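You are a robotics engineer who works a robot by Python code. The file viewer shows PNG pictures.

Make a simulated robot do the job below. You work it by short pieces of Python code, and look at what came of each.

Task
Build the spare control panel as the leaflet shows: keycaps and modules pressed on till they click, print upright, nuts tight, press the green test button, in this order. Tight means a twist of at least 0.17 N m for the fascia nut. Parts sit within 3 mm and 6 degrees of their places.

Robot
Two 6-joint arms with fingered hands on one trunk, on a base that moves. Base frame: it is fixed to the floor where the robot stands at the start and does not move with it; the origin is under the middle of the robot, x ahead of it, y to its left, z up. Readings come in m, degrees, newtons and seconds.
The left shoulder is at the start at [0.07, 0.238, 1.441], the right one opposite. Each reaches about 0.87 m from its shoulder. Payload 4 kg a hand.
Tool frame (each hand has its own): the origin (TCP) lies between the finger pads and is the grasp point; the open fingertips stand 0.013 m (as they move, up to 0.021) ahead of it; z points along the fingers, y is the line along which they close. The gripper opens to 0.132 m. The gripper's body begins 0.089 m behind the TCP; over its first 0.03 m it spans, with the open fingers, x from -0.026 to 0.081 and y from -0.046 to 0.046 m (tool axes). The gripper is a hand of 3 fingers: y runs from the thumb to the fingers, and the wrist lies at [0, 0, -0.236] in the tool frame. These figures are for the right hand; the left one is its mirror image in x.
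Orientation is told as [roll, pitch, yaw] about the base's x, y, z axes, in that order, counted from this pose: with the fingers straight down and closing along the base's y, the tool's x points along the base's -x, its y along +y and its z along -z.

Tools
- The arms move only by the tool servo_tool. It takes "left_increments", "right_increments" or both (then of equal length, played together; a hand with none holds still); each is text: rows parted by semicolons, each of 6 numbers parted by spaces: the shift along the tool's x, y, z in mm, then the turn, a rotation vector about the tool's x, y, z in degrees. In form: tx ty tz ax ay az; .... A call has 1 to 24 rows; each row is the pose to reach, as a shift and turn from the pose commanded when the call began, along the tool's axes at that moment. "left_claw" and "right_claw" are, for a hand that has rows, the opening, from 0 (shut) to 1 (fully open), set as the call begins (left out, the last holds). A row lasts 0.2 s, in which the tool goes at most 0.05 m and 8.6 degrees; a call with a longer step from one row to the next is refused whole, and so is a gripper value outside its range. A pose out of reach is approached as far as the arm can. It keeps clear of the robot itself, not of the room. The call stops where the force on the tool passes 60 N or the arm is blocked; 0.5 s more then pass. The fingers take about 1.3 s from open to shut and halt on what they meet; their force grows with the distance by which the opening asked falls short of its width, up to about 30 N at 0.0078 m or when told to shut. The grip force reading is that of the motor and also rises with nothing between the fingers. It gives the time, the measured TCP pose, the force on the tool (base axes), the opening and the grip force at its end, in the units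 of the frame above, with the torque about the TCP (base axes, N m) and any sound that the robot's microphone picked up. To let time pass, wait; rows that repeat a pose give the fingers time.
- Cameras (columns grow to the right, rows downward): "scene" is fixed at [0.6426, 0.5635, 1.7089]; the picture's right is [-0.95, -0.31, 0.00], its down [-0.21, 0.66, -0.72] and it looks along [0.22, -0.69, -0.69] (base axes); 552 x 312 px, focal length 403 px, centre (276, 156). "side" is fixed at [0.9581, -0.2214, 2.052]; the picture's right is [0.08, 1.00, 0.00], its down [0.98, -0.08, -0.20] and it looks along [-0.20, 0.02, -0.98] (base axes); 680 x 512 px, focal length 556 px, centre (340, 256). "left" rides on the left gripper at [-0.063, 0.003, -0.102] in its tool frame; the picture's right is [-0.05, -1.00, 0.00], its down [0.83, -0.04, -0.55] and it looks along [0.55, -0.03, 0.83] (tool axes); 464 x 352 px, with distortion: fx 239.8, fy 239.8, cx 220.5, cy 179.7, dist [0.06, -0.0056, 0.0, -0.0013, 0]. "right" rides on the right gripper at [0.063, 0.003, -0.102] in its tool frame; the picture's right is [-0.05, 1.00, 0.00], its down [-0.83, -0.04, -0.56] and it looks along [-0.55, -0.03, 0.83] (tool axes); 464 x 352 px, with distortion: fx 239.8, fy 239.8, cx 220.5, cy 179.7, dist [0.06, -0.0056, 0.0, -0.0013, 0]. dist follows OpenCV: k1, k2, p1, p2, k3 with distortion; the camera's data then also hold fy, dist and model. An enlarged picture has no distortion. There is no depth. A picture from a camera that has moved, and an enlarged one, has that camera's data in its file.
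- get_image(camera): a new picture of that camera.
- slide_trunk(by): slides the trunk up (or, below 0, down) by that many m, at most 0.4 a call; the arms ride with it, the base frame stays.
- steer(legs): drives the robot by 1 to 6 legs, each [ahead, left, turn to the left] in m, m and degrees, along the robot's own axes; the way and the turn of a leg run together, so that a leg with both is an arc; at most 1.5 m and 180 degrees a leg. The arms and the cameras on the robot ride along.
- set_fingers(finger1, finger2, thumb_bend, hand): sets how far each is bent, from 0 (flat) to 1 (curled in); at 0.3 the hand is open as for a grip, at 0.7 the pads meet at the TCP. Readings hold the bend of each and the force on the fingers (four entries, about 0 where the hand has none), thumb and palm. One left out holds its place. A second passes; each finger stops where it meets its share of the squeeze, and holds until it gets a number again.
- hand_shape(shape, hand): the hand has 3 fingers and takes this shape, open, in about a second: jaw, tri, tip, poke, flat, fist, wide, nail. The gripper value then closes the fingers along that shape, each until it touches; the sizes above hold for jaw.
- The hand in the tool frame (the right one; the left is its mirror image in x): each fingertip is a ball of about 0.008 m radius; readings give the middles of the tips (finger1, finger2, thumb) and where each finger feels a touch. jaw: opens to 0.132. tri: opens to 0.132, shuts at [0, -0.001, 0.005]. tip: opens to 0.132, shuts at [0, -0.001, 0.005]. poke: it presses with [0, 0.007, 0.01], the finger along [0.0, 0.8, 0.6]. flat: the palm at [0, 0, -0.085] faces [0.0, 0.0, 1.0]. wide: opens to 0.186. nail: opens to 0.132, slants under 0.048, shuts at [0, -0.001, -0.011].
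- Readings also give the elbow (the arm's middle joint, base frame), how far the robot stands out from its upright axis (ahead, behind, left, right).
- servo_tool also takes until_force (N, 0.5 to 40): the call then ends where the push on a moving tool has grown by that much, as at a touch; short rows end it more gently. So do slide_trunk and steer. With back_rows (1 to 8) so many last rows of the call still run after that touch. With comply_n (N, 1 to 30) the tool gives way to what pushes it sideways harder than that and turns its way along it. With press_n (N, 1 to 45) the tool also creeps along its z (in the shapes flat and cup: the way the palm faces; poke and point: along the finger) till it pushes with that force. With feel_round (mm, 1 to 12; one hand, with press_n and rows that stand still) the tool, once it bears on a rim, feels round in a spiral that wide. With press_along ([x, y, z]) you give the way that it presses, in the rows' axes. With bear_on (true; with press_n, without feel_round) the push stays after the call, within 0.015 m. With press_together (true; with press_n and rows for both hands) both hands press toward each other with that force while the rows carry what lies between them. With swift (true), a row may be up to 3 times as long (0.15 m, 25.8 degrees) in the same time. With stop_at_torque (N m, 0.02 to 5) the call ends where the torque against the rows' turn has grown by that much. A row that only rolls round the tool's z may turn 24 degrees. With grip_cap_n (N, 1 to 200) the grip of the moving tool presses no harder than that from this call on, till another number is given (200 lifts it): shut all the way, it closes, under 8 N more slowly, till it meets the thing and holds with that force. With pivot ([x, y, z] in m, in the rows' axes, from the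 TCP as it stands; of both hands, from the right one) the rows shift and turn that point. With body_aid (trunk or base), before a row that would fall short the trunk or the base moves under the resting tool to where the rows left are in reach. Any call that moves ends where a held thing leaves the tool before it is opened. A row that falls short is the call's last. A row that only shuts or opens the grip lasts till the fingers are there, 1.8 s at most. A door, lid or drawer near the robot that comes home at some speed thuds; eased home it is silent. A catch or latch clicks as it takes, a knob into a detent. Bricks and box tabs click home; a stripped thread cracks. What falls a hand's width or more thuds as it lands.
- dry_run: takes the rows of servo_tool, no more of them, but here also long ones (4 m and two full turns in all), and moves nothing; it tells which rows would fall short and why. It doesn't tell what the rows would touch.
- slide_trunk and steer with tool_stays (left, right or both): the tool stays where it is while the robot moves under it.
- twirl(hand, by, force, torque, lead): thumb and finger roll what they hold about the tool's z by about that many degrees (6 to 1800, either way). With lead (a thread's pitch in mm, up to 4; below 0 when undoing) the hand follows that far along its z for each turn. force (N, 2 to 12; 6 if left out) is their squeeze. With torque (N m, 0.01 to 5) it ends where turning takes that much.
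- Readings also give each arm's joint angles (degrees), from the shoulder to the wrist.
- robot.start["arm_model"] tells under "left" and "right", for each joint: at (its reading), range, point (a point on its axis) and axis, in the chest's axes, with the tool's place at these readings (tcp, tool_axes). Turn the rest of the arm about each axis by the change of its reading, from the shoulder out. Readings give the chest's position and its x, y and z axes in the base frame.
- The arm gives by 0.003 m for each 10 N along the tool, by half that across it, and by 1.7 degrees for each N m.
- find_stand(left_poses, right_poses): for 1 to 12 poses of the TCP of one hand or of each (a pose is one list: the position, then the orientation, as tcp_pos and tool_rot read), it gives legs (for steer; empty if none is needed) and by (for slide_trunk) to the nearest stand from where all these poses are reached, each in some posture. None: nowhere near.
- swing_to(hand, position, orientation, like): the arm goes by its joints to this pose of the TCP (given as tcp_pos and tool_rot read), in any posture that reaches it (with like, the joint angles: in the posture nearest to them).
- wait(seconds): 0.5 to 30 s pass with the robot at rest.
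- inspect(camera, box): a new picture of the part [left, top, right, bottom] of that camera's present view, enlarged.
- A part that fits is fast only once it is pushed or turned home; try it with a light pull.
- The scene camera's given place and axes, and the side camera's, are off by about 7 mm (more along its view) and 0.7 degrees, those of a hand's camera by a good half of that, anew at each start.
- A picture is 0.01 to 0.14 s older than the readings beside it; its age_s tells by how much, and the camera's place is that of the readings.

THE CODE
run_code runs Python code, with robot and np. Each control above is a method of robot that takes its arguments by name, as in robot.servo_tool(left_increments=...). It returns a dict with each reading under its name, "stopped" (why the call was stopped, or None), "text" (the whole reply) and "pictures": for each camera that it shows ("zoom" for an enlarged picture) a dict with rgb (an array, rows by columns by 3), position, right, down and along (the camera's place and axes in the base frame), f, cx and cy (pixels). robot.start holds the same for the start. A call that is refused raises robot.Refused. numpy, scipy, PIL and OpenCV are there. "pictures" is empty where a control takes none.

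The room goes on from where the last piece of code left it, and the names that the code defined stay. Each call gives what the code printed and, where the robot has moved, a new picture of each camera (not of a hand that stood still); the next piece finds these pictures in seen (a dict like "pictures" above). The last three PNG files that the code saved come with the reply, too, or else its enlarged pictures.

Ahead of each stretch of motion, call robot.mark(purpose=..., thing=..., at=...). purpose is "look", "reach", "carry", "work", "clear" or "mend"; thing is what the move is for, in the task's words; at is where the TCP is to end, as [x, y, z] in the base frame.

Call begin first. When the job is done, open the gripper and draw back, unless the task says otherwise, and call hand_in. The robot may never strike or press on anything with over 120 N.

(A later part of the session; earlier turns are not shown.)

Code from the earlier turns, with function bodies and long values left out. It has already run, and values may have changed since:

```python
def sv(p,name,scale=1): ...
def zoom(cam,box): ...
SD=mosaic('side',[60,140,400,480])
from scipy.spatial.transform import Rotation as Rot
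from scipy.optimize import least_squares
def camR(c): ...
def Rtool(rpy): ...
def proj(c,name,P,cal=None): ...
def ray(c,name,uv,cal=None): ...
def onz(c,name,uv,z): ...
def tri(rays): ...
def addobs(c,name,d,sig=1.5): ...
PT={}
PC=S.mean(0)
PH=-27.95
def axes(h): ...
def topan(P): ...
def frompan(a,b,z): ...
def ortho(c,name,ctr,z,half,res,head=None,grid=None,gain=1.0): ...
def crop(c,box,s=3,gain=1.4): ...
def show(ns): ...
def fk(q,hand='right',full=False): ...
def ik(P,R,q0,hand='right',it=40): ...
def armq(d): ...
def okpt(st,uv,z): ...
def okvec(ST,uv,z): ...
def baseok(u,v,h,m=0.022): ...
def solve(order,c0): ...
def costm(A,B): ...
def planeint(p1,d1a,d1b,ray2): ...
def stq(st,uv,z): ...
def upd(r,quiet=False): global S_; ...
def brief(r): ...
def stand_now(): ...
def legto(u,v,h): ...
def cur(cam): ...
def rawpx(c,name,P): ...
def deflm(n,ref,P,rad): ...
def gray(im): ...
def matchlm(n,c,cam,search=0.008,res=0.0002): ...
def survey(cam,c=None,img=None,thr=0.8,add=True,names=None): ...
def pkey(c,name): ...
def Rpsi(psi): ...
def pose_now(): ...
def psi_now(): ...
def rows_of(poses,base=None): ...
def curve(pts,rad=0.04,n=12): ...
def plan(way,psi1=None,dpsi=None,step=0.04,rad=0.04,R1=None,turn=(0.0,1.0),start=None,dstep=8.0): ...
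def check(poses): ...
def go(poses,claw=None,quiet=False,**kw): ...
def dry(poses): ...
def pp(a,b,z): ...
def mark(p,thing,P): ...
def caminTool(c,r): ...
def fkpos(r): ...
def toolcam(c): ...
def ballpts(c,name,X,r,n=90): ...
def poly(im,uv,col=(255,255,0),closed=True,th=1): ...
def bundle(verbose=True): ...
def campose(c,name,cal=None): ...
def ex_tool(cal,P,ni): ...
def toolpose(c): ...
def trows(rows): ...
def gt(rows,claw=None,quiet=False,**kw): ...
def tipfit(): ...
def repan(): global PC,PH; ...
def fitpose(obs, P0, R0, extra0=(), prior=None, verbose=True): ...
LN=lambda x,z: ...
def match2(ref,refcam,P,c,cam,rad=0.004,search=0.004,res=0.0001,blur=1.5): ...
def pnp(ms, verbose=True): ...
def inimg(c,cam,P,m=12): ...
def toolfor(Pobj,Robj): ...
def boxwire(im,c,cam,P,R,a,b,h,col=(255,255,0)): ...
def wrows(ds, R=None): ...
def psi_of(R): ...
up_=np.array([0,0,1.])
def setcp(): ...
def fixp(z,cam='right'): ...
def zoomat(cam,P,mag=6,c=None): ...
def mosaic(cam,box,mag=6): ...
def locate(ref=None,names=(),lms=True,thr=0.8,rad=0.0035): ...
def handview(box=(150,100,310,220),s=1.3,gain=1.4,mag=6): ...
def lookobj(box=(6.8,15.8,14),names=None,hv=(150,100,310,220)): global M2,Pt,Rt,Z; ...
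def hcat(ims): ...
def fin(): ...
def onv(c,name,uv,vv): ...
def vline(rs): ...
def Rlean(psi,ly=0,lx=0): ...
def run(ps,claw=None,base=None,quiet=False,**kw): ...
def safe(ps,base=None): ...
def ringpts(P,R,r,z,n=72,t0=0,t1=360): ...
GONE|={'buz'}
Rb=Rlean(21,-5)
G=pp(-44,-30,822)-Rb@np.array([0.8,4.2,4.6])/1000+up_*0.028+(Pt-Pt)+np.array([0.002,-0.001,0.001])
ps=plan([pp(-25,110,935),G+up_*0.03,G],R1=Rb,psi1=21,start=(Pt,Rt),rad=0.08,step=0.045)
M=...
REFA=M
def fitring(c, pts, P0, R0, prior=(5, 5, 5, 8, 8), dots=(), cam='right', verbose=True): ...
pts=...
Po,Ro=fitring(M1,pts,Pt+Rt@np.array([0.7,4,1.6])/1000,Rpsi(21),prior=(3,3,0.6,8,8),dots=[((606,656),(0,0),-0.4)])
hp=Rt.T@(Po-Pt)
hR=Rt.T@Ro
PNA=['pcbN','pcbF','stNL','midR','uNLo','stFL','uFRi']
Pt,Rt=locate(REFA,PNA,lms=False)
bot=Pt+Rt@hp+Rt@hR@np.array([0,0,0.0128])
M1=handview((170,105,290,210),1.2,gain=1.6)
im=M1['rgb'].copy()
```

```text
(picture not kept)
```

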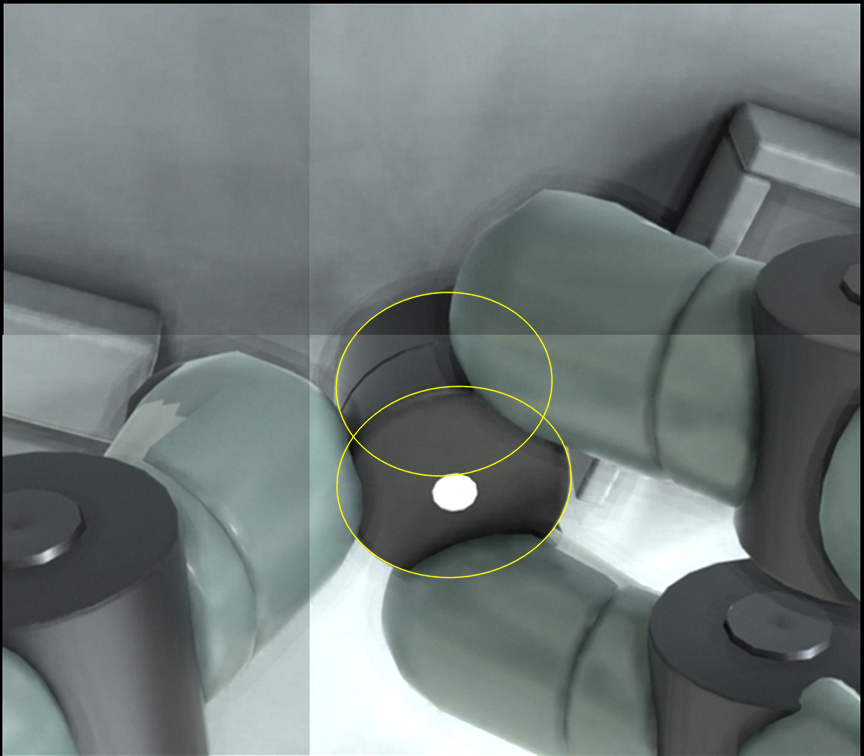

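```python
TG=PT['buzp'].copy()
def err(h): 
    bot=Pt+Rt@hp+Rt@hR@np.array([0,0,h/1000]); e=(topan(TG)-topan(bot))*1000; print('bottom',np.round(topan(bot)*1000,2),'to target',np.round(e,2)); return e
e=err(12.8)
mark('work','black module',pp(-40.5,-29,827))
r=gt(wrows([(e[0],e[1],-1.5),(e[0],e[1],-3.2)],Rt))
Pt,Rt=locate(REFA,PNA,lms=False); e=err(12.8)
```

```text
bottom [-42.77 -29.29 823.24] to target [-1.55 -0.58 -3.8 ]
t 69.3 stop None | pan [-39.4 -29.3 833.8] rpy [0.1, -5.0] psi 21.1 F [0.0, -0.8, 0.1] T [-0.01, -0.01, -0.02] w 0.0046 gf 3.9 q [-29.0, -2.1, 0.0, 110.8, -4.1, -77.1, -63.9] H 1.4403
   extra {'right_touch': [[0.0069, 0.0081, 0.0062], [-0.0062, 0.0041, 0.0061], [-0.0006, -0.004, 0.005]], "right joints allow a turn about the tool's z of": [230.0, -100.0]}
pnp [-0.46  0.16  0.92] [0.   0.02 0.  ] pcbN(0.0,0.0) stNL(-0.0,-0.0) midR(-0.1,0.1) stFL(0.1,0.0) uFRi(0.0,-0.1)
tool [-40.43 -29.02 834.19] psi 21.22 reading [-39.4 -29.3 833.8]
bottom [-44.2  -29.95 819.25] to target [-0.12  0.08  0.18]
at 69 s; pictures: scene, right, side, z.png
```

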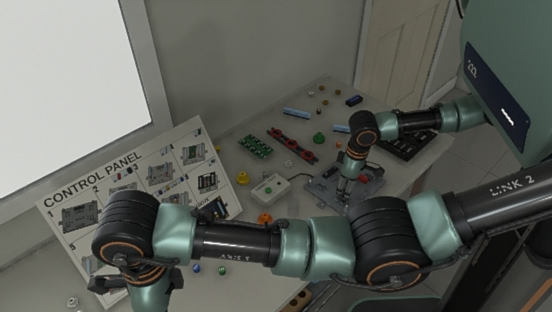

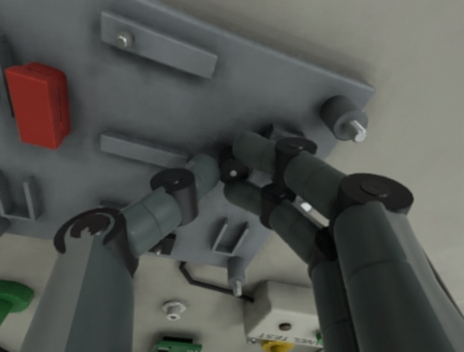

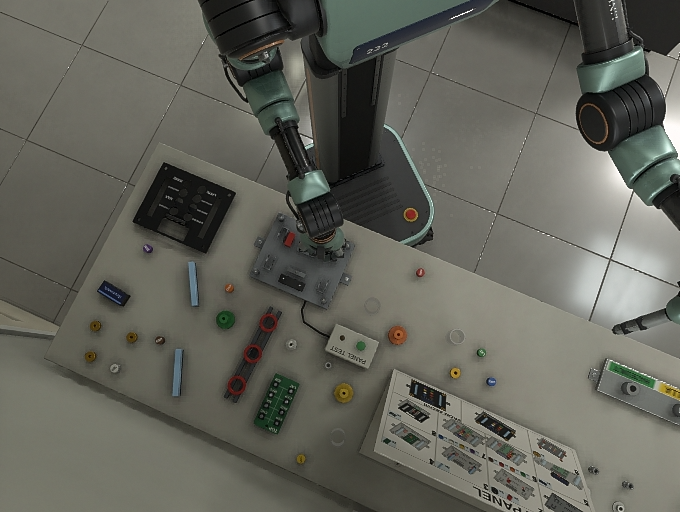

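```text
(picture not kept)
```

```python
r=gt(wrows([(-0.1,0.1,-z) for z in [1,2,3,4,5,6,7,8,9,10,11]],Rt),until_force=5); print(r['right_fingertips'],r['right_finger forces'])
Pt,Rt=locate(REFA,PNA,lms=False); e=err(12.8)
M1=handview((170,105,290,210),1.2,gain=1.6); im=M1['rgb'].copy()
for z in (0.3,12.8): poly(im,proj(M1,'right',ringpts(Pt+Rt@hp,Rt@hR,7.95,z)))
sv(im,'a.png')
```

```text
t 71.8 stop stopped in row 10 (right hand): the force on the tool changed by as much as was asked; the commanded pose now lies on the row's line, as far along as the tool got | pan [-37.5 -28.9 827.3] rpy [0.1, -5.0] psi 21.1 F [1.1, -0.7, 1.7] T [0.01, 0.06, -0.02] w 0.0061 gf 6.4 q [-28.6, -2.1, 0.0, 109.3, -4.1, -76.1, -63.8] H 1.4403
   extra {'right_touch': [[0.0072, 0.0085, 0.0061], [-0.0073, 0.0057, 0.006], [-0.0003, -0.0044, 0.0038]], "right joints allow a turn about the tool's z of": [230.0, -100.0], 'heard': 'snap', 'stopped in row 10 (right hand)': "the force on the tool changed by as much as was asked; the commanded pose now lies on the row's line, as far along as the tool got"}
[[0.011, 0.0115, 0.0053], [-0.0119, 0.0062, 0.0042], [0.0001, -0.011, 0.0038]] [4.6, 2.2, 0.0, 0.0, 4.8, 0.0]
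pnp [-0.12  0.21  0.42] [ 0.04  0.11 -0.01] pcbF(-3.6,2.0) stNL(-0.0,0.0) midR(-0.1,0.1) stFL(0.2,0.0) uFRi(0.0,-0.2)
tool [-40.71 -28.8  827.48] psi 21.25 reading [-37.5 -28.9 827.3]
bottom [-44.47 -29.73 812.54] to target [ 0.14 -0.13  6.89]
at 72 s; pictures: scene, right, side, z.png, a.png
```

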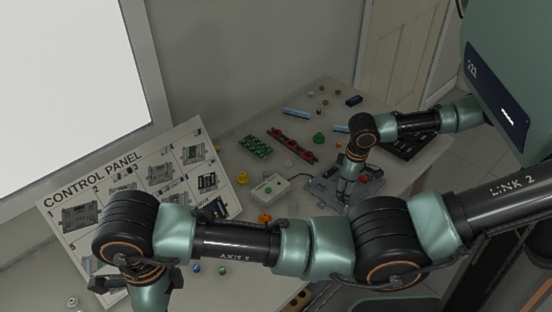

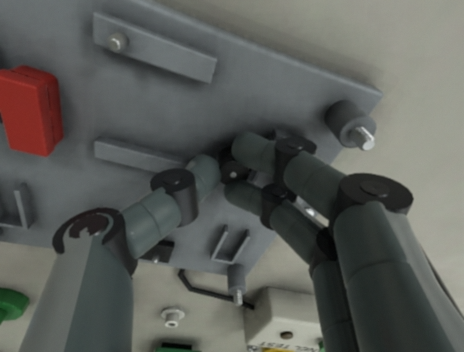

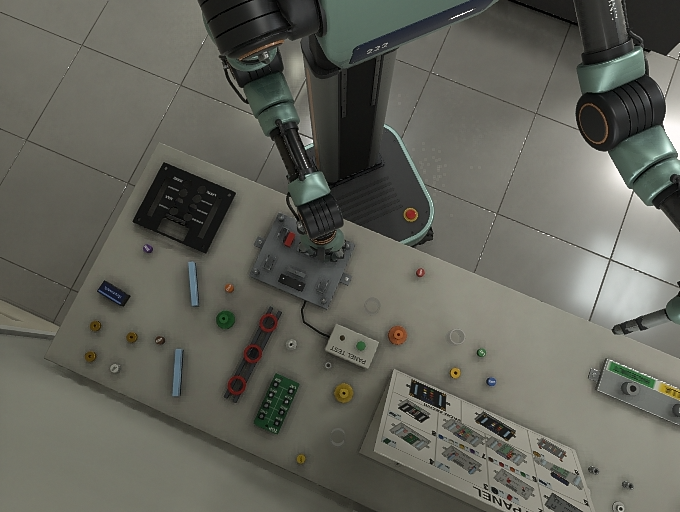

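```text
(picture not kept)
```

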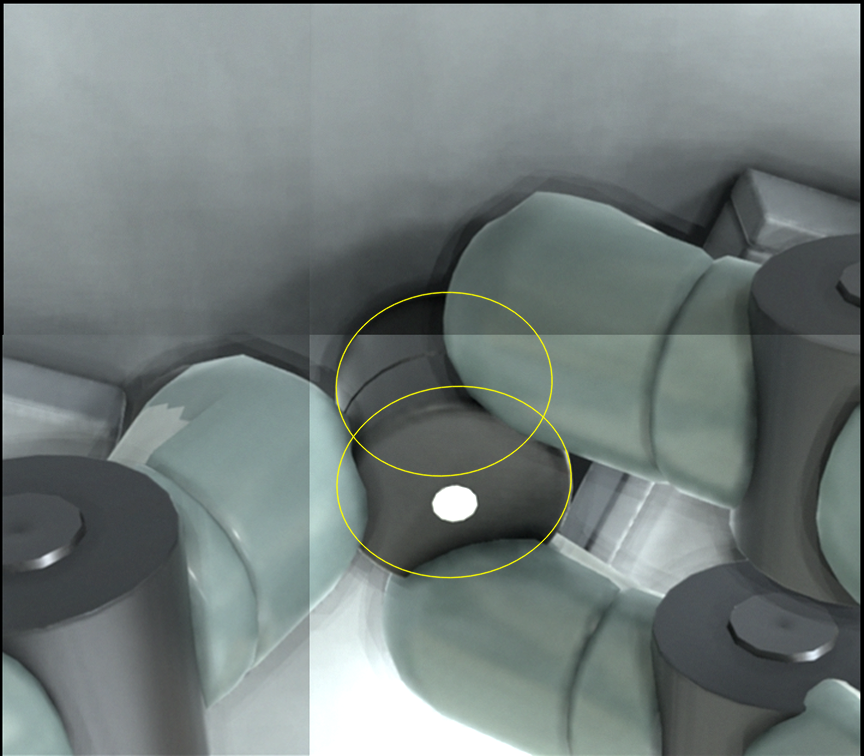

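```python
def presspull(dn=1.8,upm=2.2):
    r=gt(wrows([(0,0,-dn/2),(0,0,-dn),(0,0,-dn),(0,0,0),(0,0,upm),(0,0,upm),(0,0,upm),(0,0,upm)]),quiet=True)
    print('pull: F',r['right_ft_force'],'mean',r.get('right_mean force'),'heard',r.get('heard'),r['right_finger forces'],r['stopped']); return r
r=presspull(); fin()
b1=np.array([PT[n] for n in ['b1NL','b1NR','b1FL','b1FR']]); b2=np.array([PT[n] for n in ['b2NL','b2NR','b2FL','b2FR']])
for bb in (b1,b2):
    d=topan(PC+(bb[2]+bb[3]-bb[0]-bb[1])/2); print(topan(bb.mean(0))*1000,np.degrees(np.arctan2(d[1],d[0])),np.hypot(*d[:2])*1000,np.linalg.norm(bb[0]-bb[1])*1000,np.linalg.norm(bb[2]-bb[3])*1000)
o1=ortho(SD,'side',pp(66,0,819),0.8193,(0.02,0.06),0.0001,grid=0.005,gain=1.8); o2=ortho(SD,'side',pp(-66,0,819),0.8193,(0.02,0.06),0.0001,grid=0.005,gain=1.8)
o3=ortho(SD,'side',b1.mean(0),b1.mean(0)[2],(0.02,0.06),0.0001,grid=0.005,head=PH+30.6,gain=1.3)
sv(hcat([o2,o1,o3]),'a.png')
```

```text
pull: F [0.3, -2.1, -3.8] mean [1.32, -1.21, -3.54] heard None [3.4, 3.3, 0.0, 0.0, 4.4, 0.0] None
[201.8125 148.6565 823.6948] 120.65297007502492 99.08621004512786 11.736426671602896 11.01016667211312
[146.2404 336.9266 823.7749] 112.94886729423034 99.45721464329948 11.028028262367972 12.007806911978275
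at 74 s; pictures: scene, side, z.png, a.png
```

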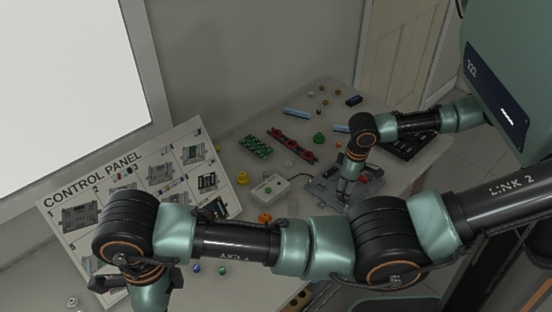

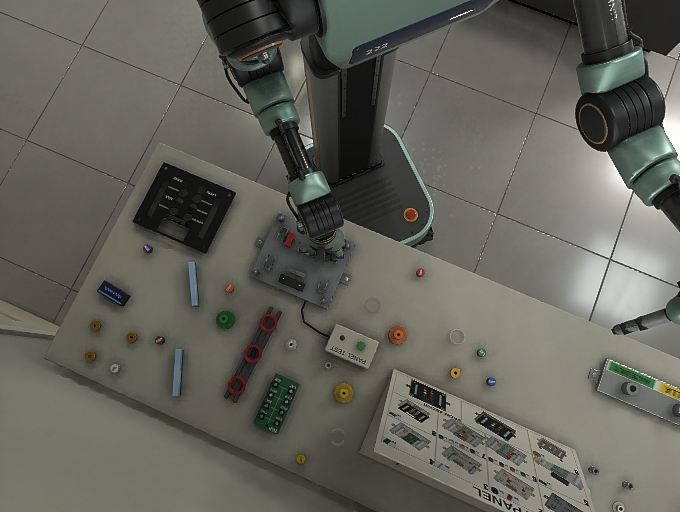

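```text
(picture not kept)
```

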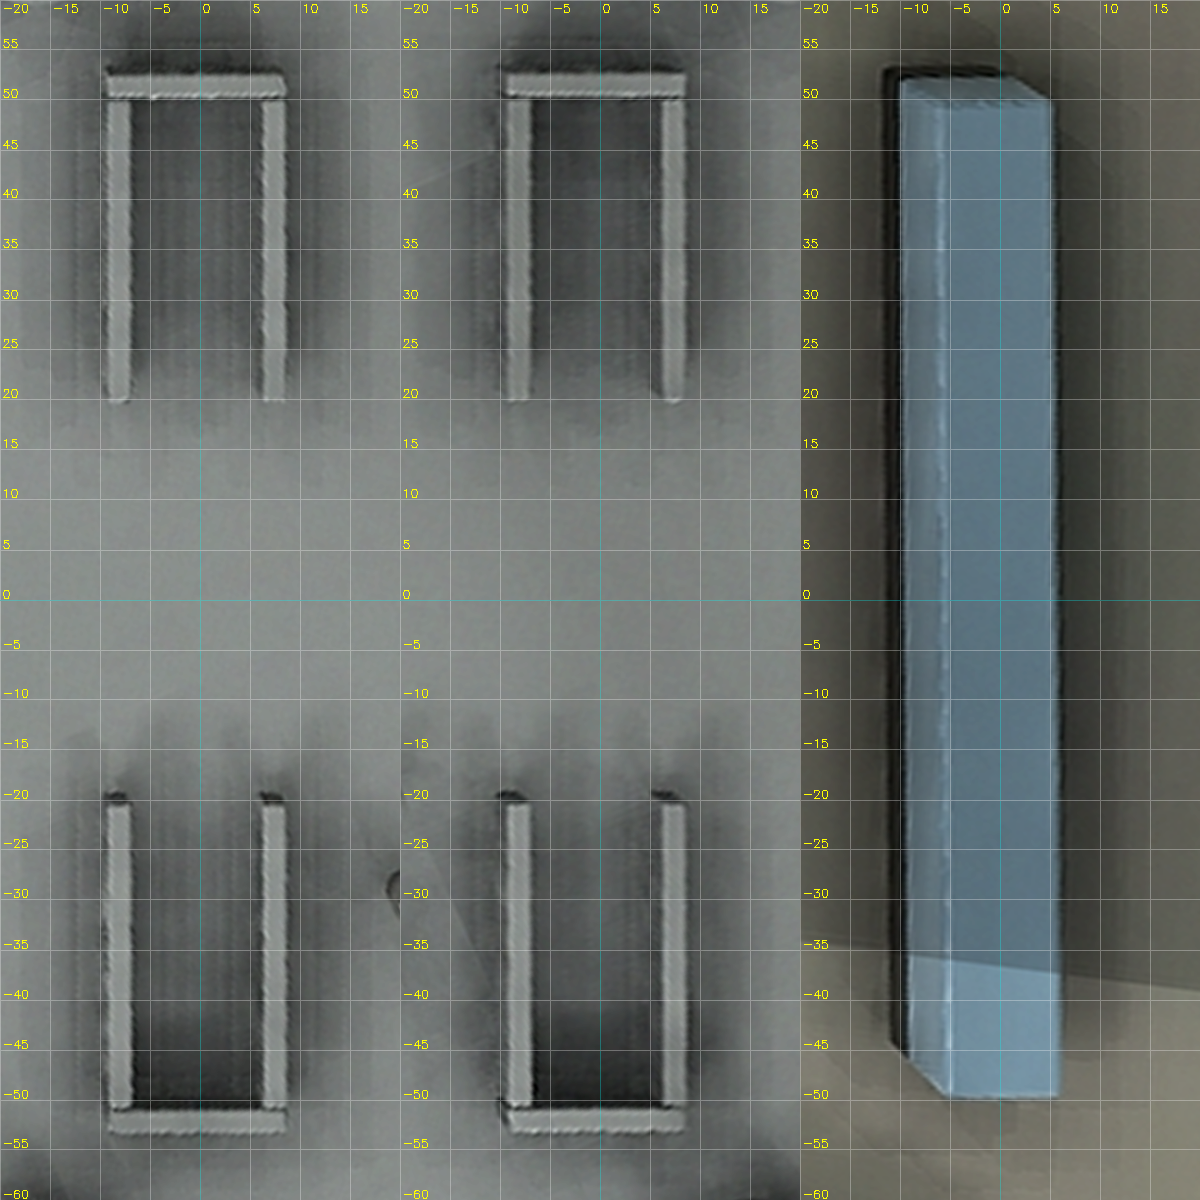

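```python
BIAS=np.zeros(3)
def now():
    P,R=pose_now(); return P+frompan(-0.0023,-0.0005,0)-frompan(0,0,0)+np.array([0,0,-0.0006]),R
Pt,Rt=now()
c1=b1.mean(0); psi1=30.65; Rg=Rpsi(psi1)
G=c1-Rg@np.array([8.3,0.3,0.3])/1000; Hv=G+up_*0.016
ps=[(Pt,Rt)]+plan([Pt+up_*0.048,Hv+up_*0.035,Hv],R1=Rg,psi1=psi1,start=(Pt,Rt),rad=0.04,step=0.04,turn=(0.1,0.9))
if safe(ps):
    mark('clear','black module',Pt+up_*0.04); r=run(ps[:3],claw=0.15,quiet=True)
    mark('reach','blue bar',G); r=run(ps[3:],base=ps[2],claw=0.23)
    Pt,Rt=locate(); print('bar centre in tool',(c1-Pt)@Rt*1000)
    M1=handview((130,20,330,260),1.0,mag=4,gain=1.2); im=M1['rgb'].copy(); boxwire(im,M1,'right',c1,Rg,49.7,5.7,22); sv(im,'a.png')
```

```text
rows 11 ik err 0.0001 qmin [-46.  -2.   0.  89.  -4. -84. -74.] qmax [-28.  66.   0. 119.  61. -48. -51.] qend [-38.  57.   0.  89.  58. -51. -74.]
t 78.3 stop None | pan [198.2 158.  841.5] rpy [0.1, -0.4] psi 30.4 F [0.2, 0.1, 0.1] T [0.0, 0.01, 0.0] w 0.0312 gf 0.1 q [-39.9, 58.5, 0.0, 90.4, 58.1, -49.8, -72.3] H 1.4406
   extra {"right joints allow a turn about the tool's z of": [240.0, -100.0]}
pnp [ 0.63 -0.27  0.33] [ 0.02  0.03 -0.01] LESP(0.0,-0.0)
tool [196.1  157.66 840.75] psi 30.39 reading [198.2 158.  841.5]
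bar centre in tool [10.7573 -0.4431 16.9904]
at 78 s; pictures: scene, right, side, z.png, a.png
```

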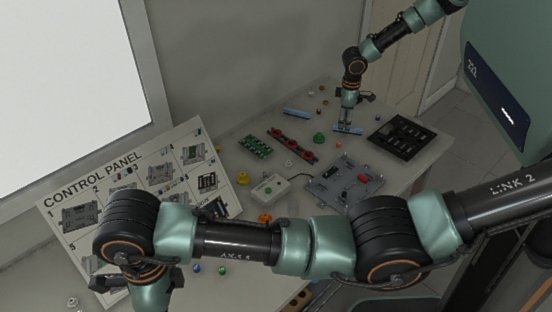

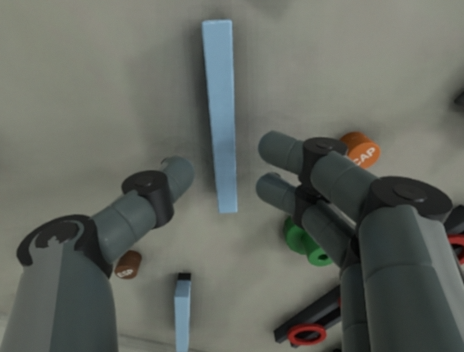

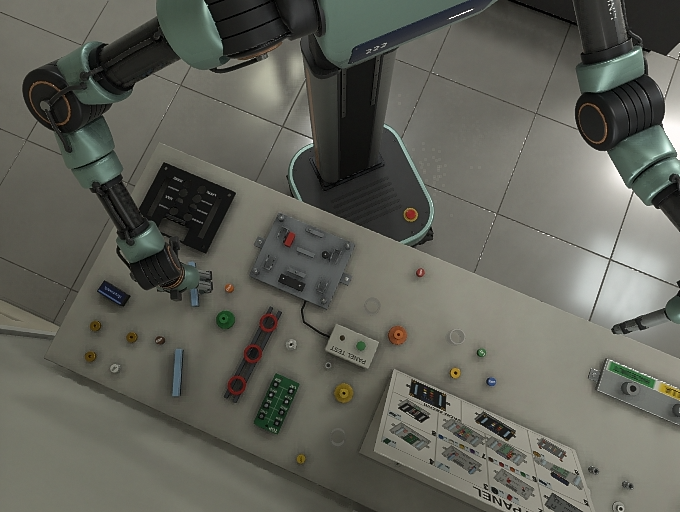

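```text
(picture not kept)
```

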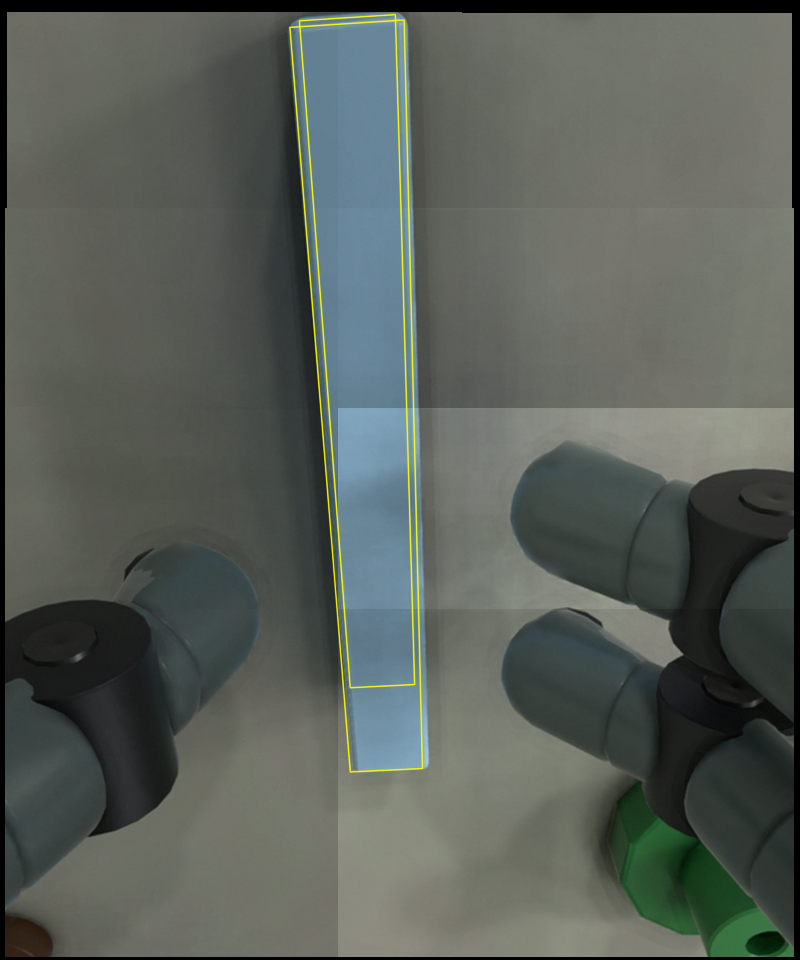

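```python
r=gt([(1.2,0.1,9,0,0.2,-0.2),(2.2,0.1,15,0,0.4,-0.3),(2.2,0.1,17,0,0.4,-0.3)],quiet=True)
r=gt([(0,0,0)],claw=0.0,grip_cap_n=10); print(r['right_fingertips'],r['right_finger forces'])
Pt,Rt=locate(); print('bar centre in tool',(c1-Pt)@Rt*1000)
B0=handview((170,0,290,250),1.0,gain=1.2); hp0=Rt.T@(c1-Pt)
G=pp(65.55,-0.35+8.5,819.5+22+6)
ps=plan([Pt+up_*0.05,G+up_*0.025,G],R1=Rpsi(0),psi1=0,start=(Pt,Rt),rad=0.035,step=0.035,turn=(0.2,0.85))
if safe(ps):
    mark('carry','blue bar',G); r=run(ps); print(r['right_fingertips'],r['right_finger forces'])
    setcp(); M=mosaic('right',[20,0,444,290],mag=4); M=crop(M,(0,0,1696,1160),1,1.3); sv(M,'a.png')
    B1=handview((170,0,290,250),1.0,gain=1.2); sv(hcat([B0['rgb'],B1['rgb']]),'b.png')
    Z=zoomat('scene',pp(66,0,835)); Z=crop(Z,(130,40,430,280),5,1.4); sv(Z,'c.png')
```

```text
t 81.7 stop None | pan [200.6 154.3 824.1] rpy [-0.1, 0.2] psi 30.8 F [1.0, 0.0, -0.7] T [0.02, -0.01, 0.01] w 0.0075 gf 10.1 q [-36.9, 54.2, 0.0, 87.4, 55.7, -51.7, -76.0] H 1.4405
   extra {'left_mean force': [-0.09, -0.1, -0.18], 'right_mean force': [0.06, 0.03, 0.07], 'right_touch': [[0.0114, 0.0065, 0.0049], [-0.0117, 0.0072, 0.0051], [-0.0005, -0.0049, 0.0037]], "right joints allow a turn about the tool's z of": [240.0, -90.0]}
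[[0.0128, 0.0132, 0.005], [-0.0117, 0.0136, 0.005], [-0.0005, -0.0111, 0.0042]] [4.7, 4.2, 0.1, 0.1, 8.9, 0.0]
pnp [0.76 0.05 0.55] [ 0.01  0.05 -0.02] LMIL(0.0,0.0)
tool [198.39 155.03 824.2 ] psi 30.95 reading [200.6 154.3 824.1]
bar centre in tool [7.227  0.3424 0.5282]
rows 9 ik err 0.0001 qmin [-47.  26.   0.  90.  21. -77. -74.] qmax [-36.  66.   0. 116.  60. -48. -27.] qend [-36.  26.   0. 113.  21. -75. -32.]
t 84.0 stop None | pan [ 65.2   7.1 849.8] rpy [-0.1, 0.3] psi 0.1 F [-0.4, -0.4, -0.2] T [-0.02, 0.0, 0.04] w 0.0074 gf 9.5 q [-36.8, 26.4, 0.0, 114.6, 21.6, -75.9, -31.6] H 1.4405
   extra {'right_touch': [[0.0115, 0.0073, 0.0049], [-0.0124, 0.0068, 0.005], [0.0, -0.0045, 0.0036]], "right joints allow a turn about the tool's z of": [200.0, -140.0]}
[[0.0128, 0.0132, 0.005], [-0.0117, 0.0136, 0.005], [-0.0005, -0.0111, 0.0042]] [4.7, 4.0, 0.0, 0.1, 8.7, 0.1]
at 84 s; pictures: scene, right, side, a.png, b.png, c.png
```

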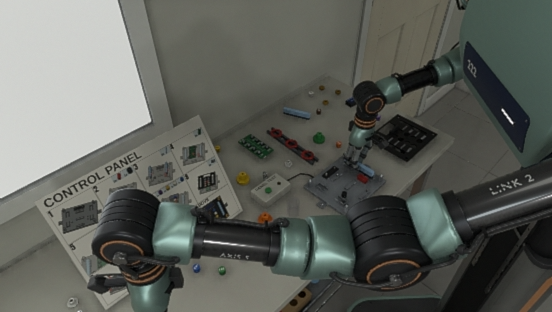

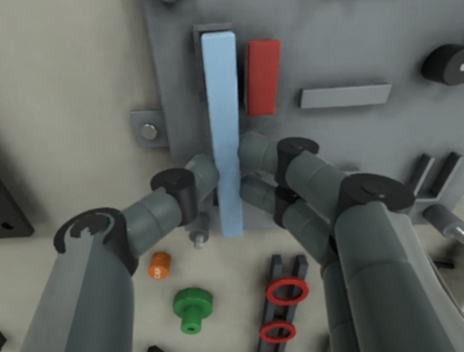

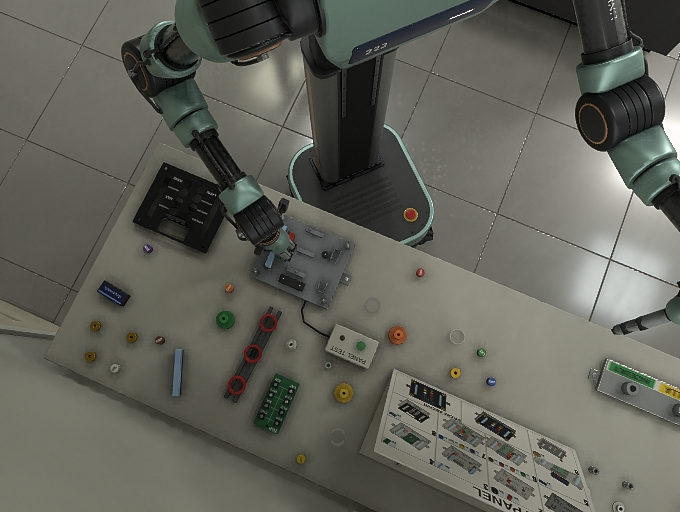

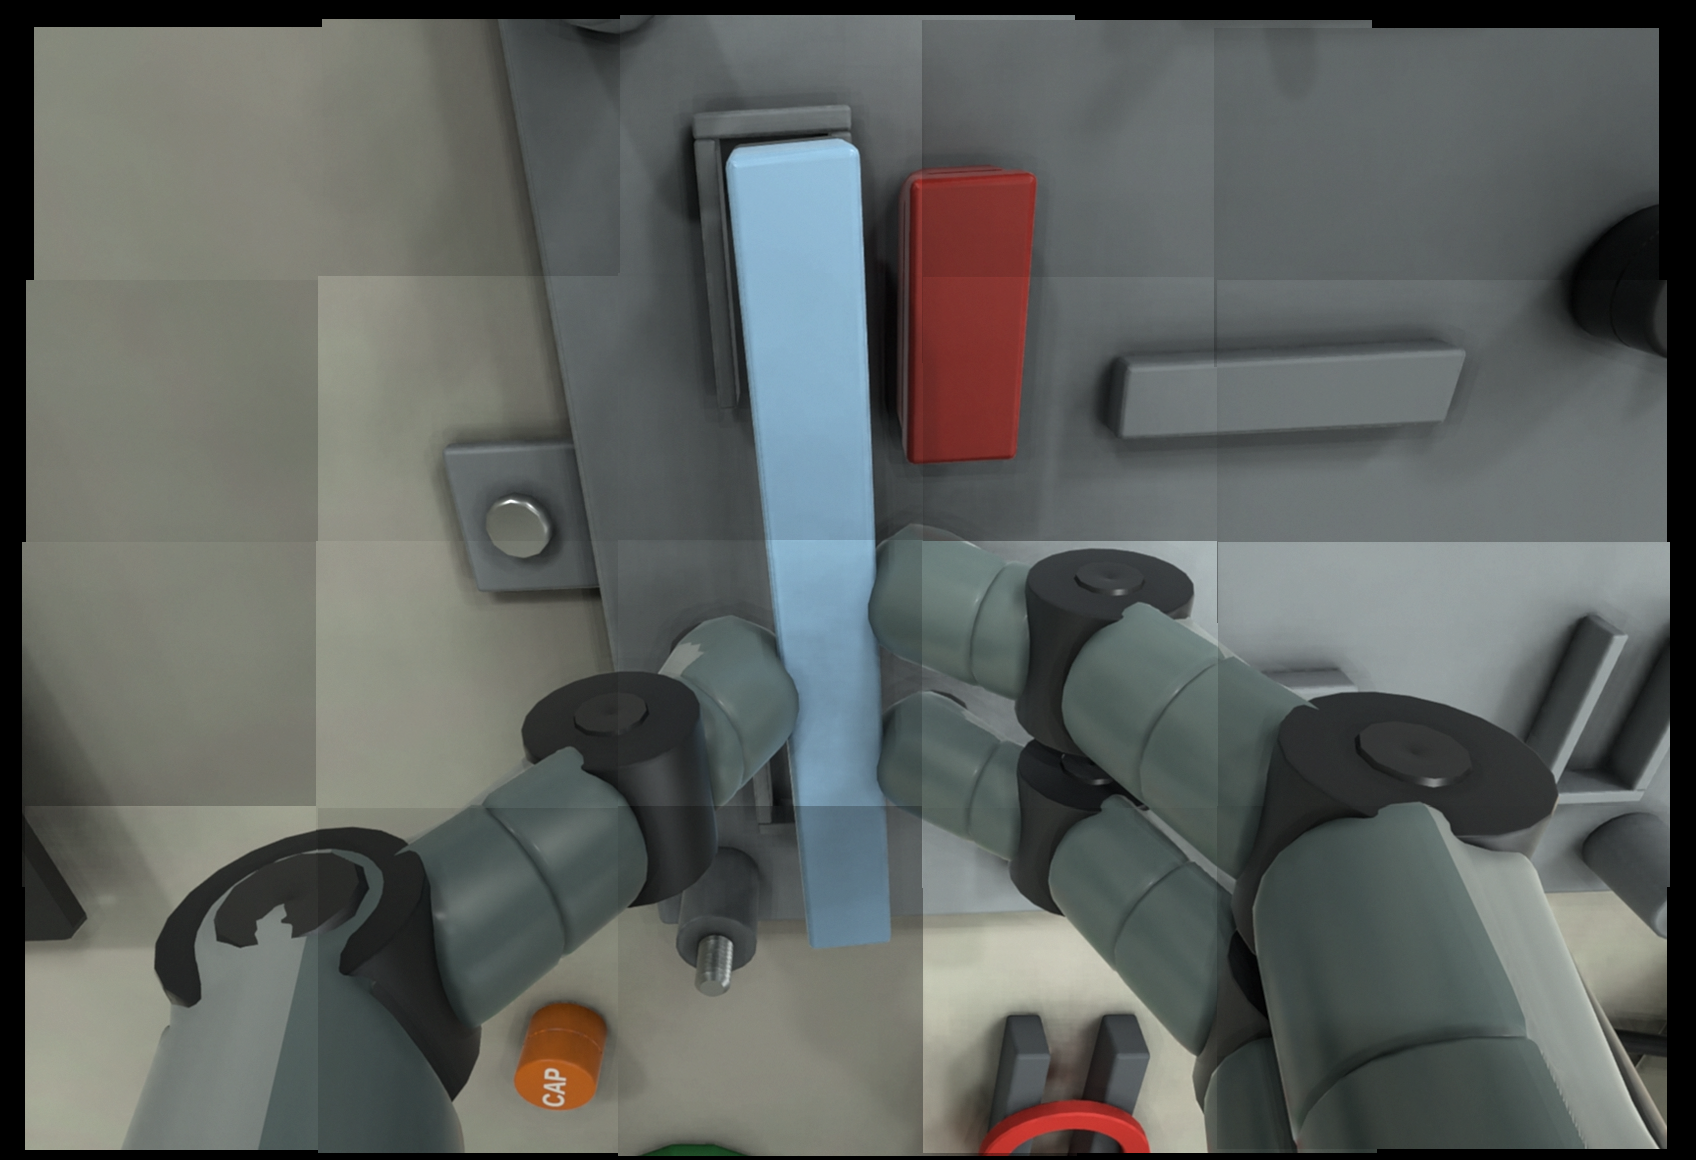

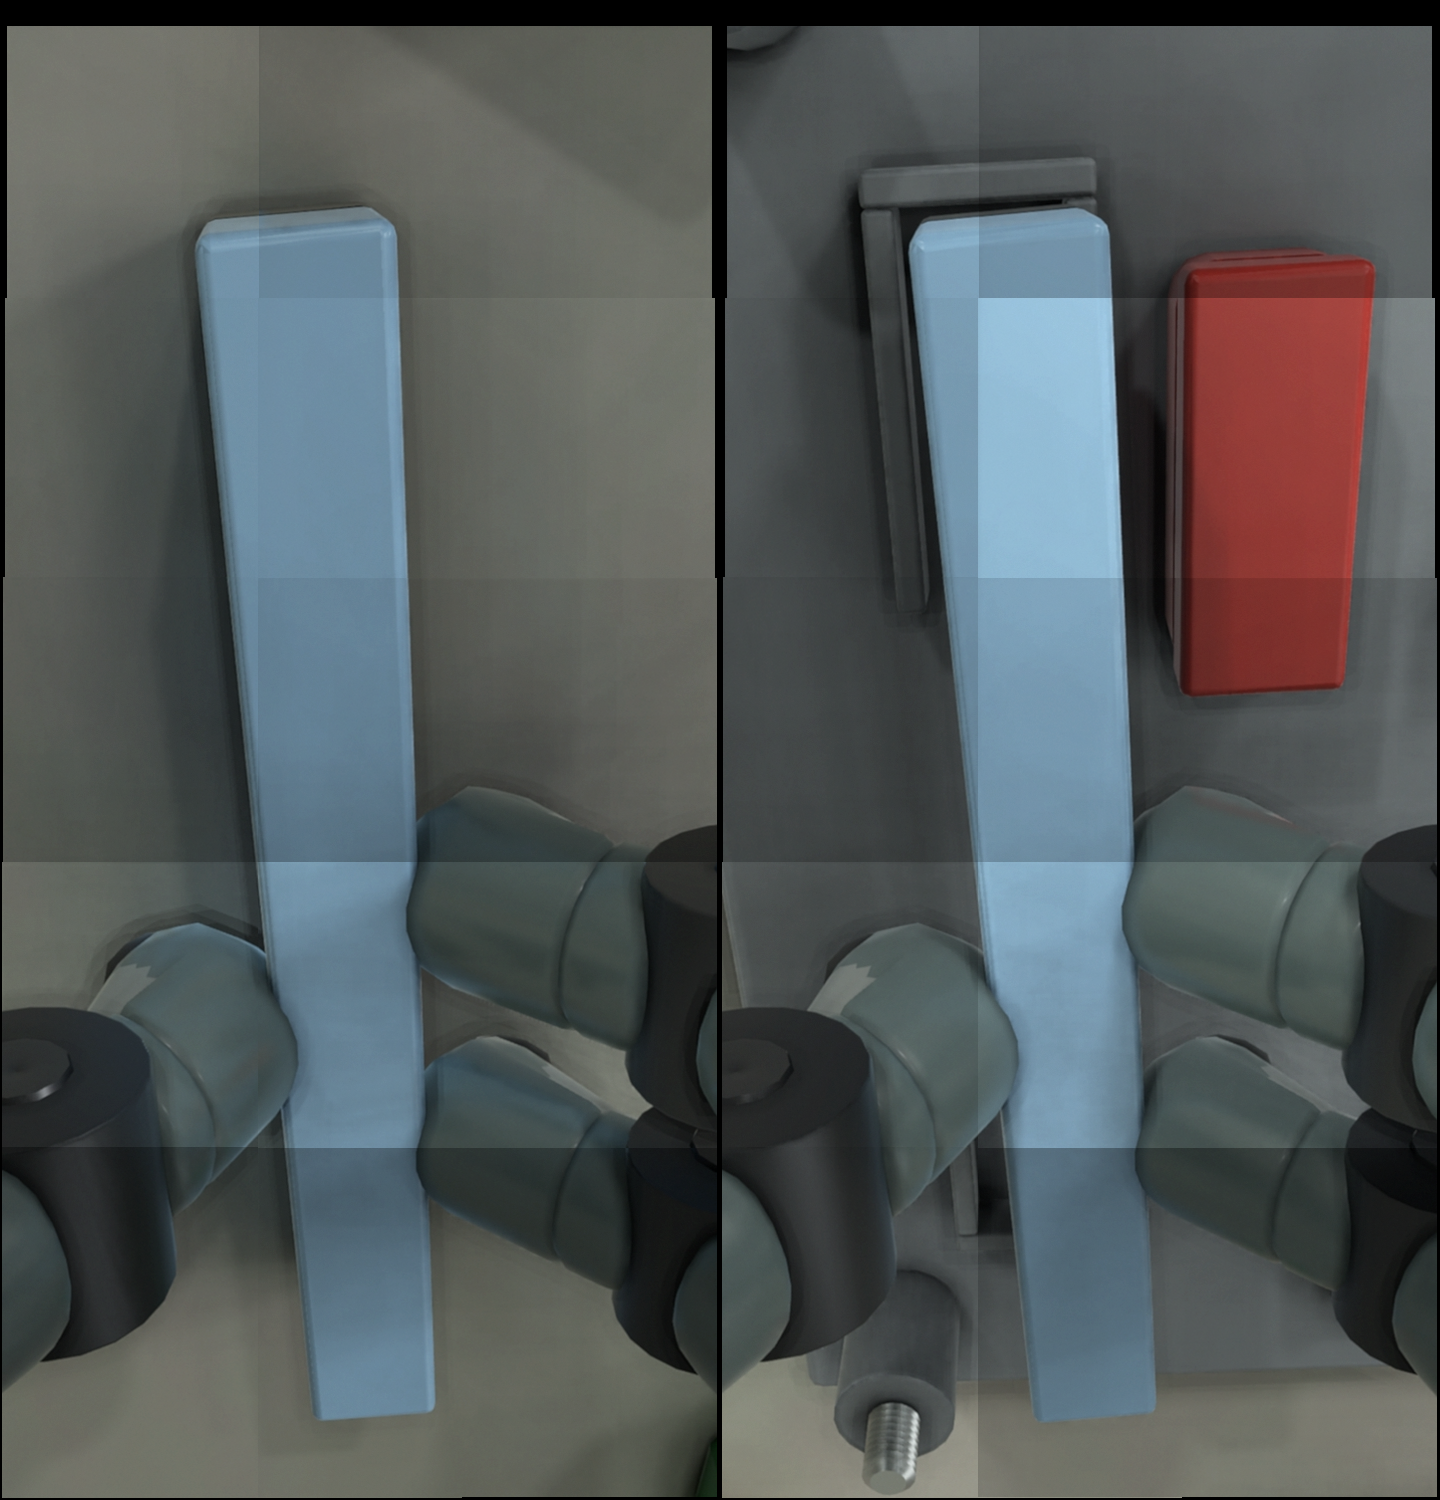

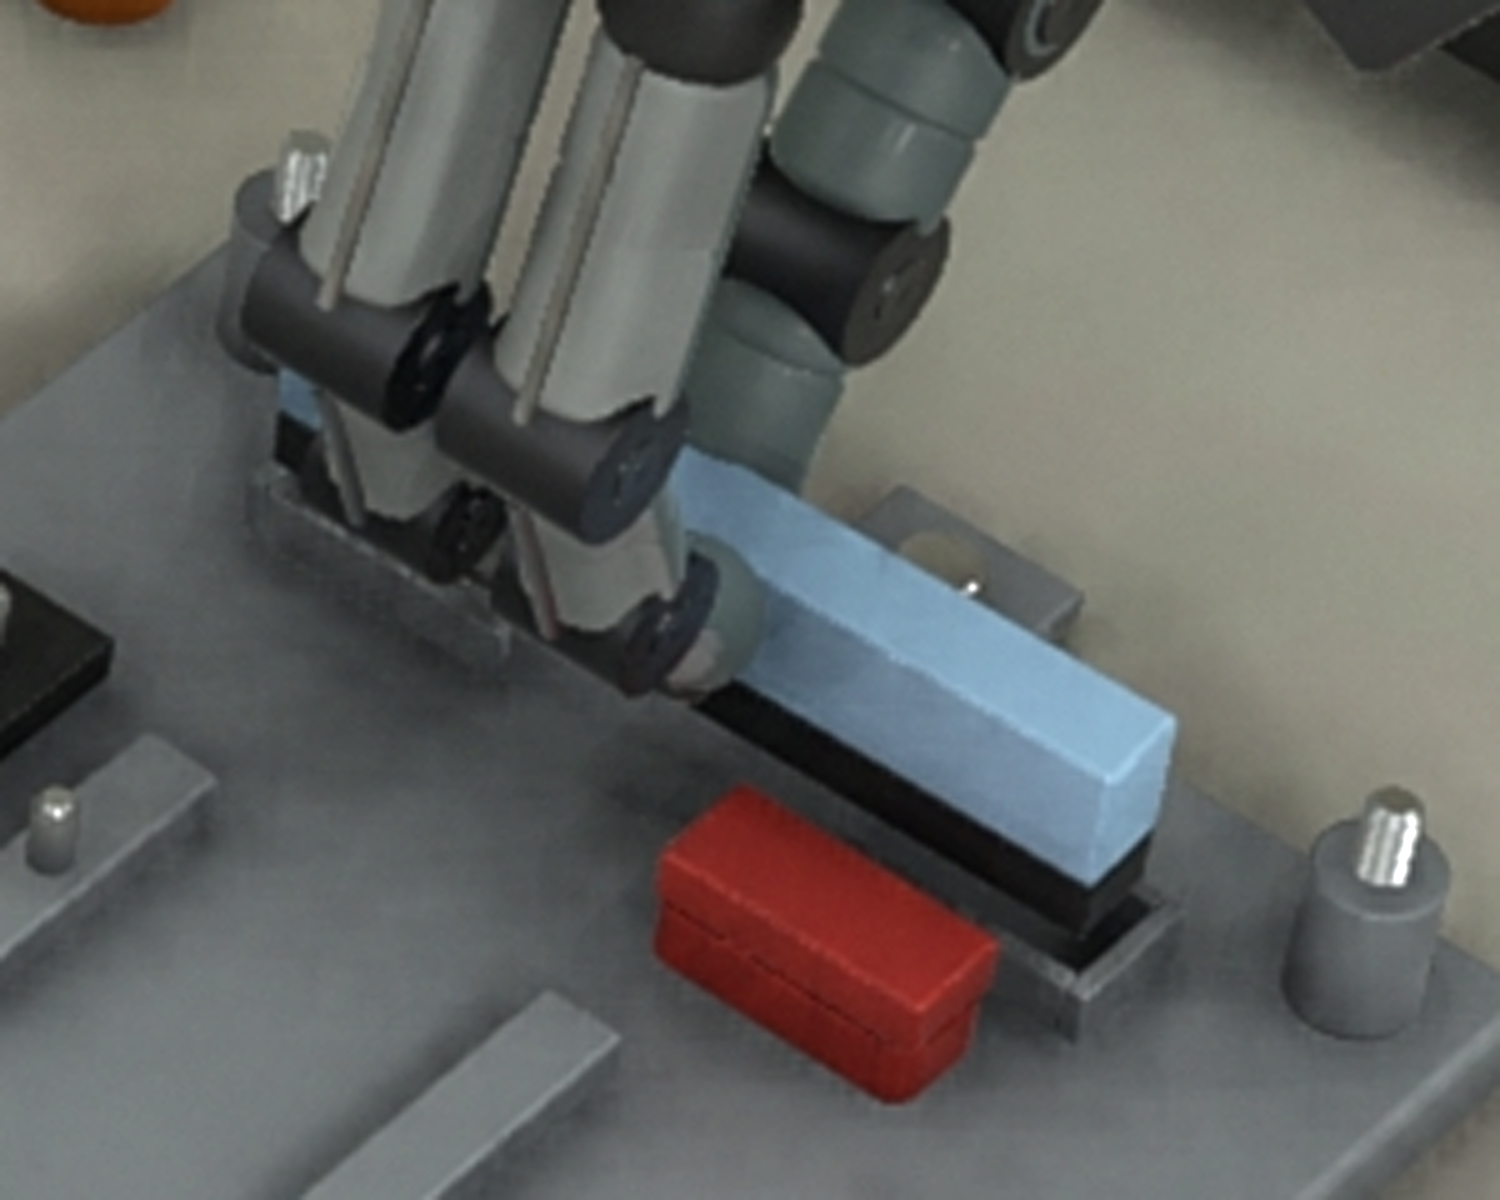

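```python
addobs(M,'right',{'tabR':(517,527),'stFR':(711,985),'uNRi':(850,107),'uNRo':(694,116),'midR':(1127,365),'midL':(1465,350),'uFLo':(1645,797)},sig=2)
survey('right',names=['LCAP'])
addobs(Z,'scene',{'uNRo':(1185,906),'uNRi':(1079,991),'pcbF':(57,797),'stNR':(1395,803),'stFR':(308,146),'midR':(620,1039)},sig=4)
bundle(False); show(['uNRi','uNRo','uFRi','uFRo','stFR','stNR','tabR','midR']); REFB=M
Pt,Rt=toolpose(M); print('tool',topan(Pt)*1000,psi_of(Rt))
LX=lambda y,z:[[-30,y,z],[30,y,z]]; LY=lambda x,z:[[x,-3,z],[x,3,z]]
def barobs(B1,L,R_,near,far,Z=None,zs=None):
    ob=[(B1,'right',uv,.08,LX(-6,0.6)) for uv in L]+[(B1,'right',uv,.08,LX(6,0.6)) for uv in R_]
    ob+=[(B1,'right',uv,.1,LY(50,15)) for uv in near]+[(B1,'right',uv,.1,LY(-49.85,0.2)) for uv in far]
    return ob
ob=barobs(B1,[(190,250),(260,900),(314,1412)],[(389,240),(411,800),(436,1408)],[(210,218),(345,209)],[(322,1422),(428,1415)])
ob+=[(Z,'scene',(1174,719),.3,[49.8,-5.8,0.2]),(Z,'scene',(1106,781),.3,[49.8,5.8,0.2]),(Z,'scene',(1082,937),.3,[49.8,5.8,21.8]),(Z,'scene',(275,460),.4,[-49.8,5.8,21.8]),(Z,'scene',(700,712),.25,LX(5.8,21.8)),(Z,'scene',(810,502),.25,LX(-5.8,.2))]
Po,Ro,x=fitpose(ob,Pt+Rt@hp0,Rt,prior=[3,3,0.8,3,1,3])
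hp=Rt.T@(Po-Pt); hR=Rt.T@Ro; print('in hand',hp*1000,'rot',Rot.from_matrix(Rpsi(0).T@Ro).as_rotvec(degrees=True))
for xx in (50,-50): print('bottom end',topan(Po+Ro@np.array([xx,0,22])/1000)*1000)
o1=ortho(SD,'side',pp(66,0,819),0.8193,(0.02,0.06),0.0001,grid=0.005,gain=1.8); o2=ortho(M,'right',pp(66,0,819),0.8193,(0.02,0.06),0.0001,grid=0.005,gain=1.3); sv(hcat([o1,o2]),'a.png')
```

```text
right LCAP 0.96 (1.6,2.1)
uNRi [ 56.9 -52.7 819.8]
uNRo [ 74.4 -52.7 819.9]
uFRi [ 57.1  52.6 818.7]
uFRo [ 74.2  52.2 819.6]
stFR [ 83.1  68.1 839. ]
stNR [ 82.8 -67.9 839.5]
tabR [108.8  -0.2 806.6]
midR [ 21.3 -22.7 818.2]
tool [ 62.9207   6.955  849.5435] 0.13858669718933925
fit [ 0.15  0.9   0.2   0.39 -0.44 -1.72] +- [0.08 0.04 0.12 0.65 0.16 0.05] res [-1.  -1.7 -1.2  1.1  1.6  1.2  1.2 -0.8 -0.6 -0.5  1.1  0.2  1.6  0.3 -1.7 -1.2 -2.1 -1.6 -1.2  2. ]
in hand [7.3743 1.2392 0.7329] rot [ 0.5434 -0.2039 -1.8568]
bottom end [ 63.5295 -50.3171 826.6683]
bottom end [ 60.2877  49.6298 827.0087]
at 84 s; pictures: z.png, a.png
```

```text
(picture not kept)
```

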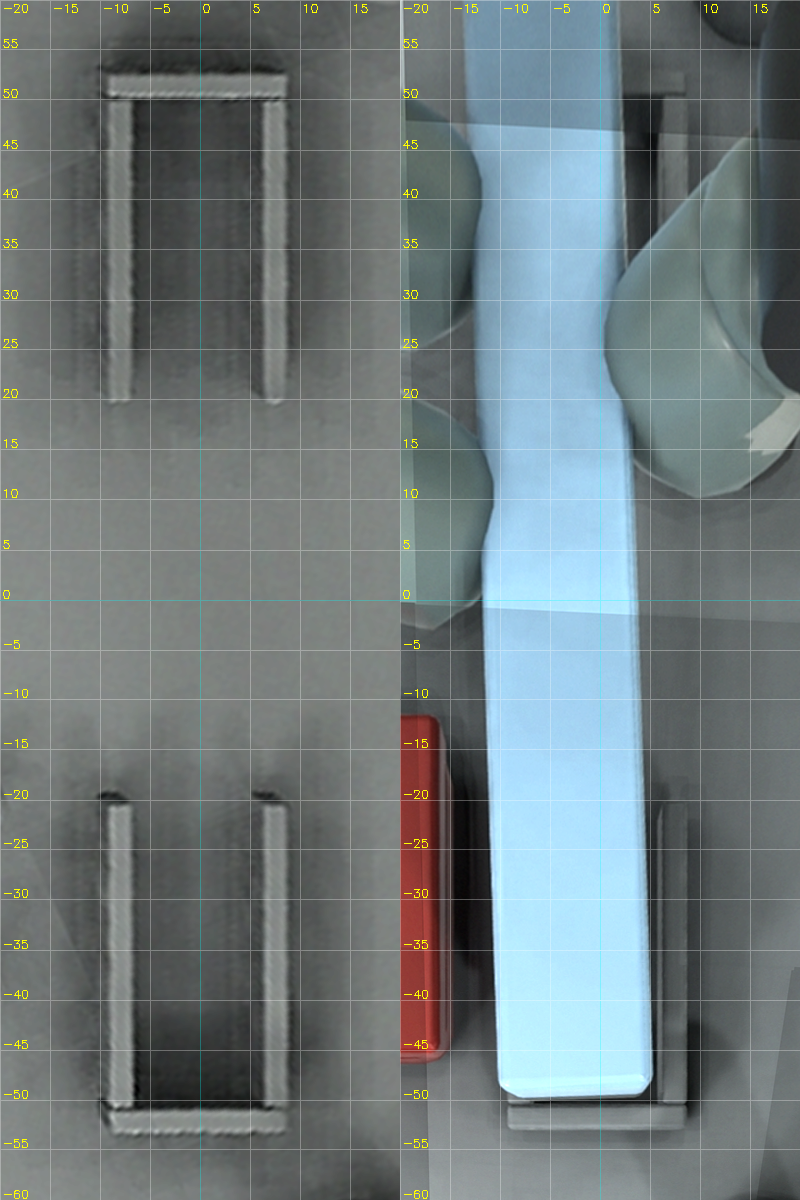

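```python
def objpose(): return Pt+Rt@hp,Rt@hR
def goal(Pb,psi,h,tilt=False):
    # tool pose that puts the held part's bottom centre at Pb with yaw psi
    Po,Ro=objpose()
    if tilt: R=Rpsi(psi)@hR.T
    else: R=Rot.from_euler('z',(psi-psi_of(Ro)+180)%360-180,degrees=True).as_matrix()@Rt
    return Pb-R@(hp+hR@np.array([0,0,h/1000])),R
def state(h,TGp=None,psi=0):
    Po,Ro=objpose(); bot=topan(Po+Ro@np.array([0,0,h/1000]))*1000
    print('bottom',np.round(bot,2),'rot',np.round(Rot.from_matrix(Rpsi(psi).T@Ro).as_rotvec(degrees=True),2),'' if TGp is None else 'off %s'%np.round(bot[:2]-np.array(TGp[:2]),2)); return bot
TGb=(65.62,-0.2)
Pg,Rg=goal(pp(*TGb,821.0),0,22)
mark('work','blue bar',Pg-up_*0.009)
r=run([(Pg+up_*0.003,Rg),(Pg,Rg)])
RL=pp(44.2,-30,825.8)
PNB=['tabR','stFR','uNRi','uNRo','midR','midL',pp(37.5,-14.5,825.8),pp(37.5,-45.5,825.8)]
Pt,Rt=locate(REFB,PNB); state(22,TGb)
```

```text
t 84.8 stop None | pan [ 70.2   6.9 844.8] rpy [-0.2, 0.4] psi -2.0 F [1.6, 0.6, 1.7] T [-0.03, 0.04, -0.01] w 0.0075 gf 9.5 q [-37.1, 26.5, 0.0, 113.3, 21.9, -74.5, -29.8] H 1.4402
   extra {'right_touch': [[0.0112, 0.0062, 0.0053], [-0.0116, 0.0075, 0.005], [-0.0004, -0.0051, 0.0039]], "right joints allow a turn about the tool's z of": [200.0, -140.0]}
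pnp [-1.19  0.33  0.53] [-0.03 -0.05  0.01] tabR(-0.1,-0.1) stFR(0.0,-0.0) uNRi(0.0,0.0) uNRo(0.0,0.1) midR(0.1,0.1) midL(0.0,-0.0) p(-0.0,-0.1) p(-0.1,-0.0) LCAP(-0.0,0.0)
tool [ 67.67   6.86 843.32] psi -2.15 reading [ 70.2   6.9 844.8]
bottom [ 66.36  -0.42 820.62] rot [ 0.54 -0.12  0.43] off [ 0.74 -0.22]
at 85 s; pictures: scene, right, side, z.png
```

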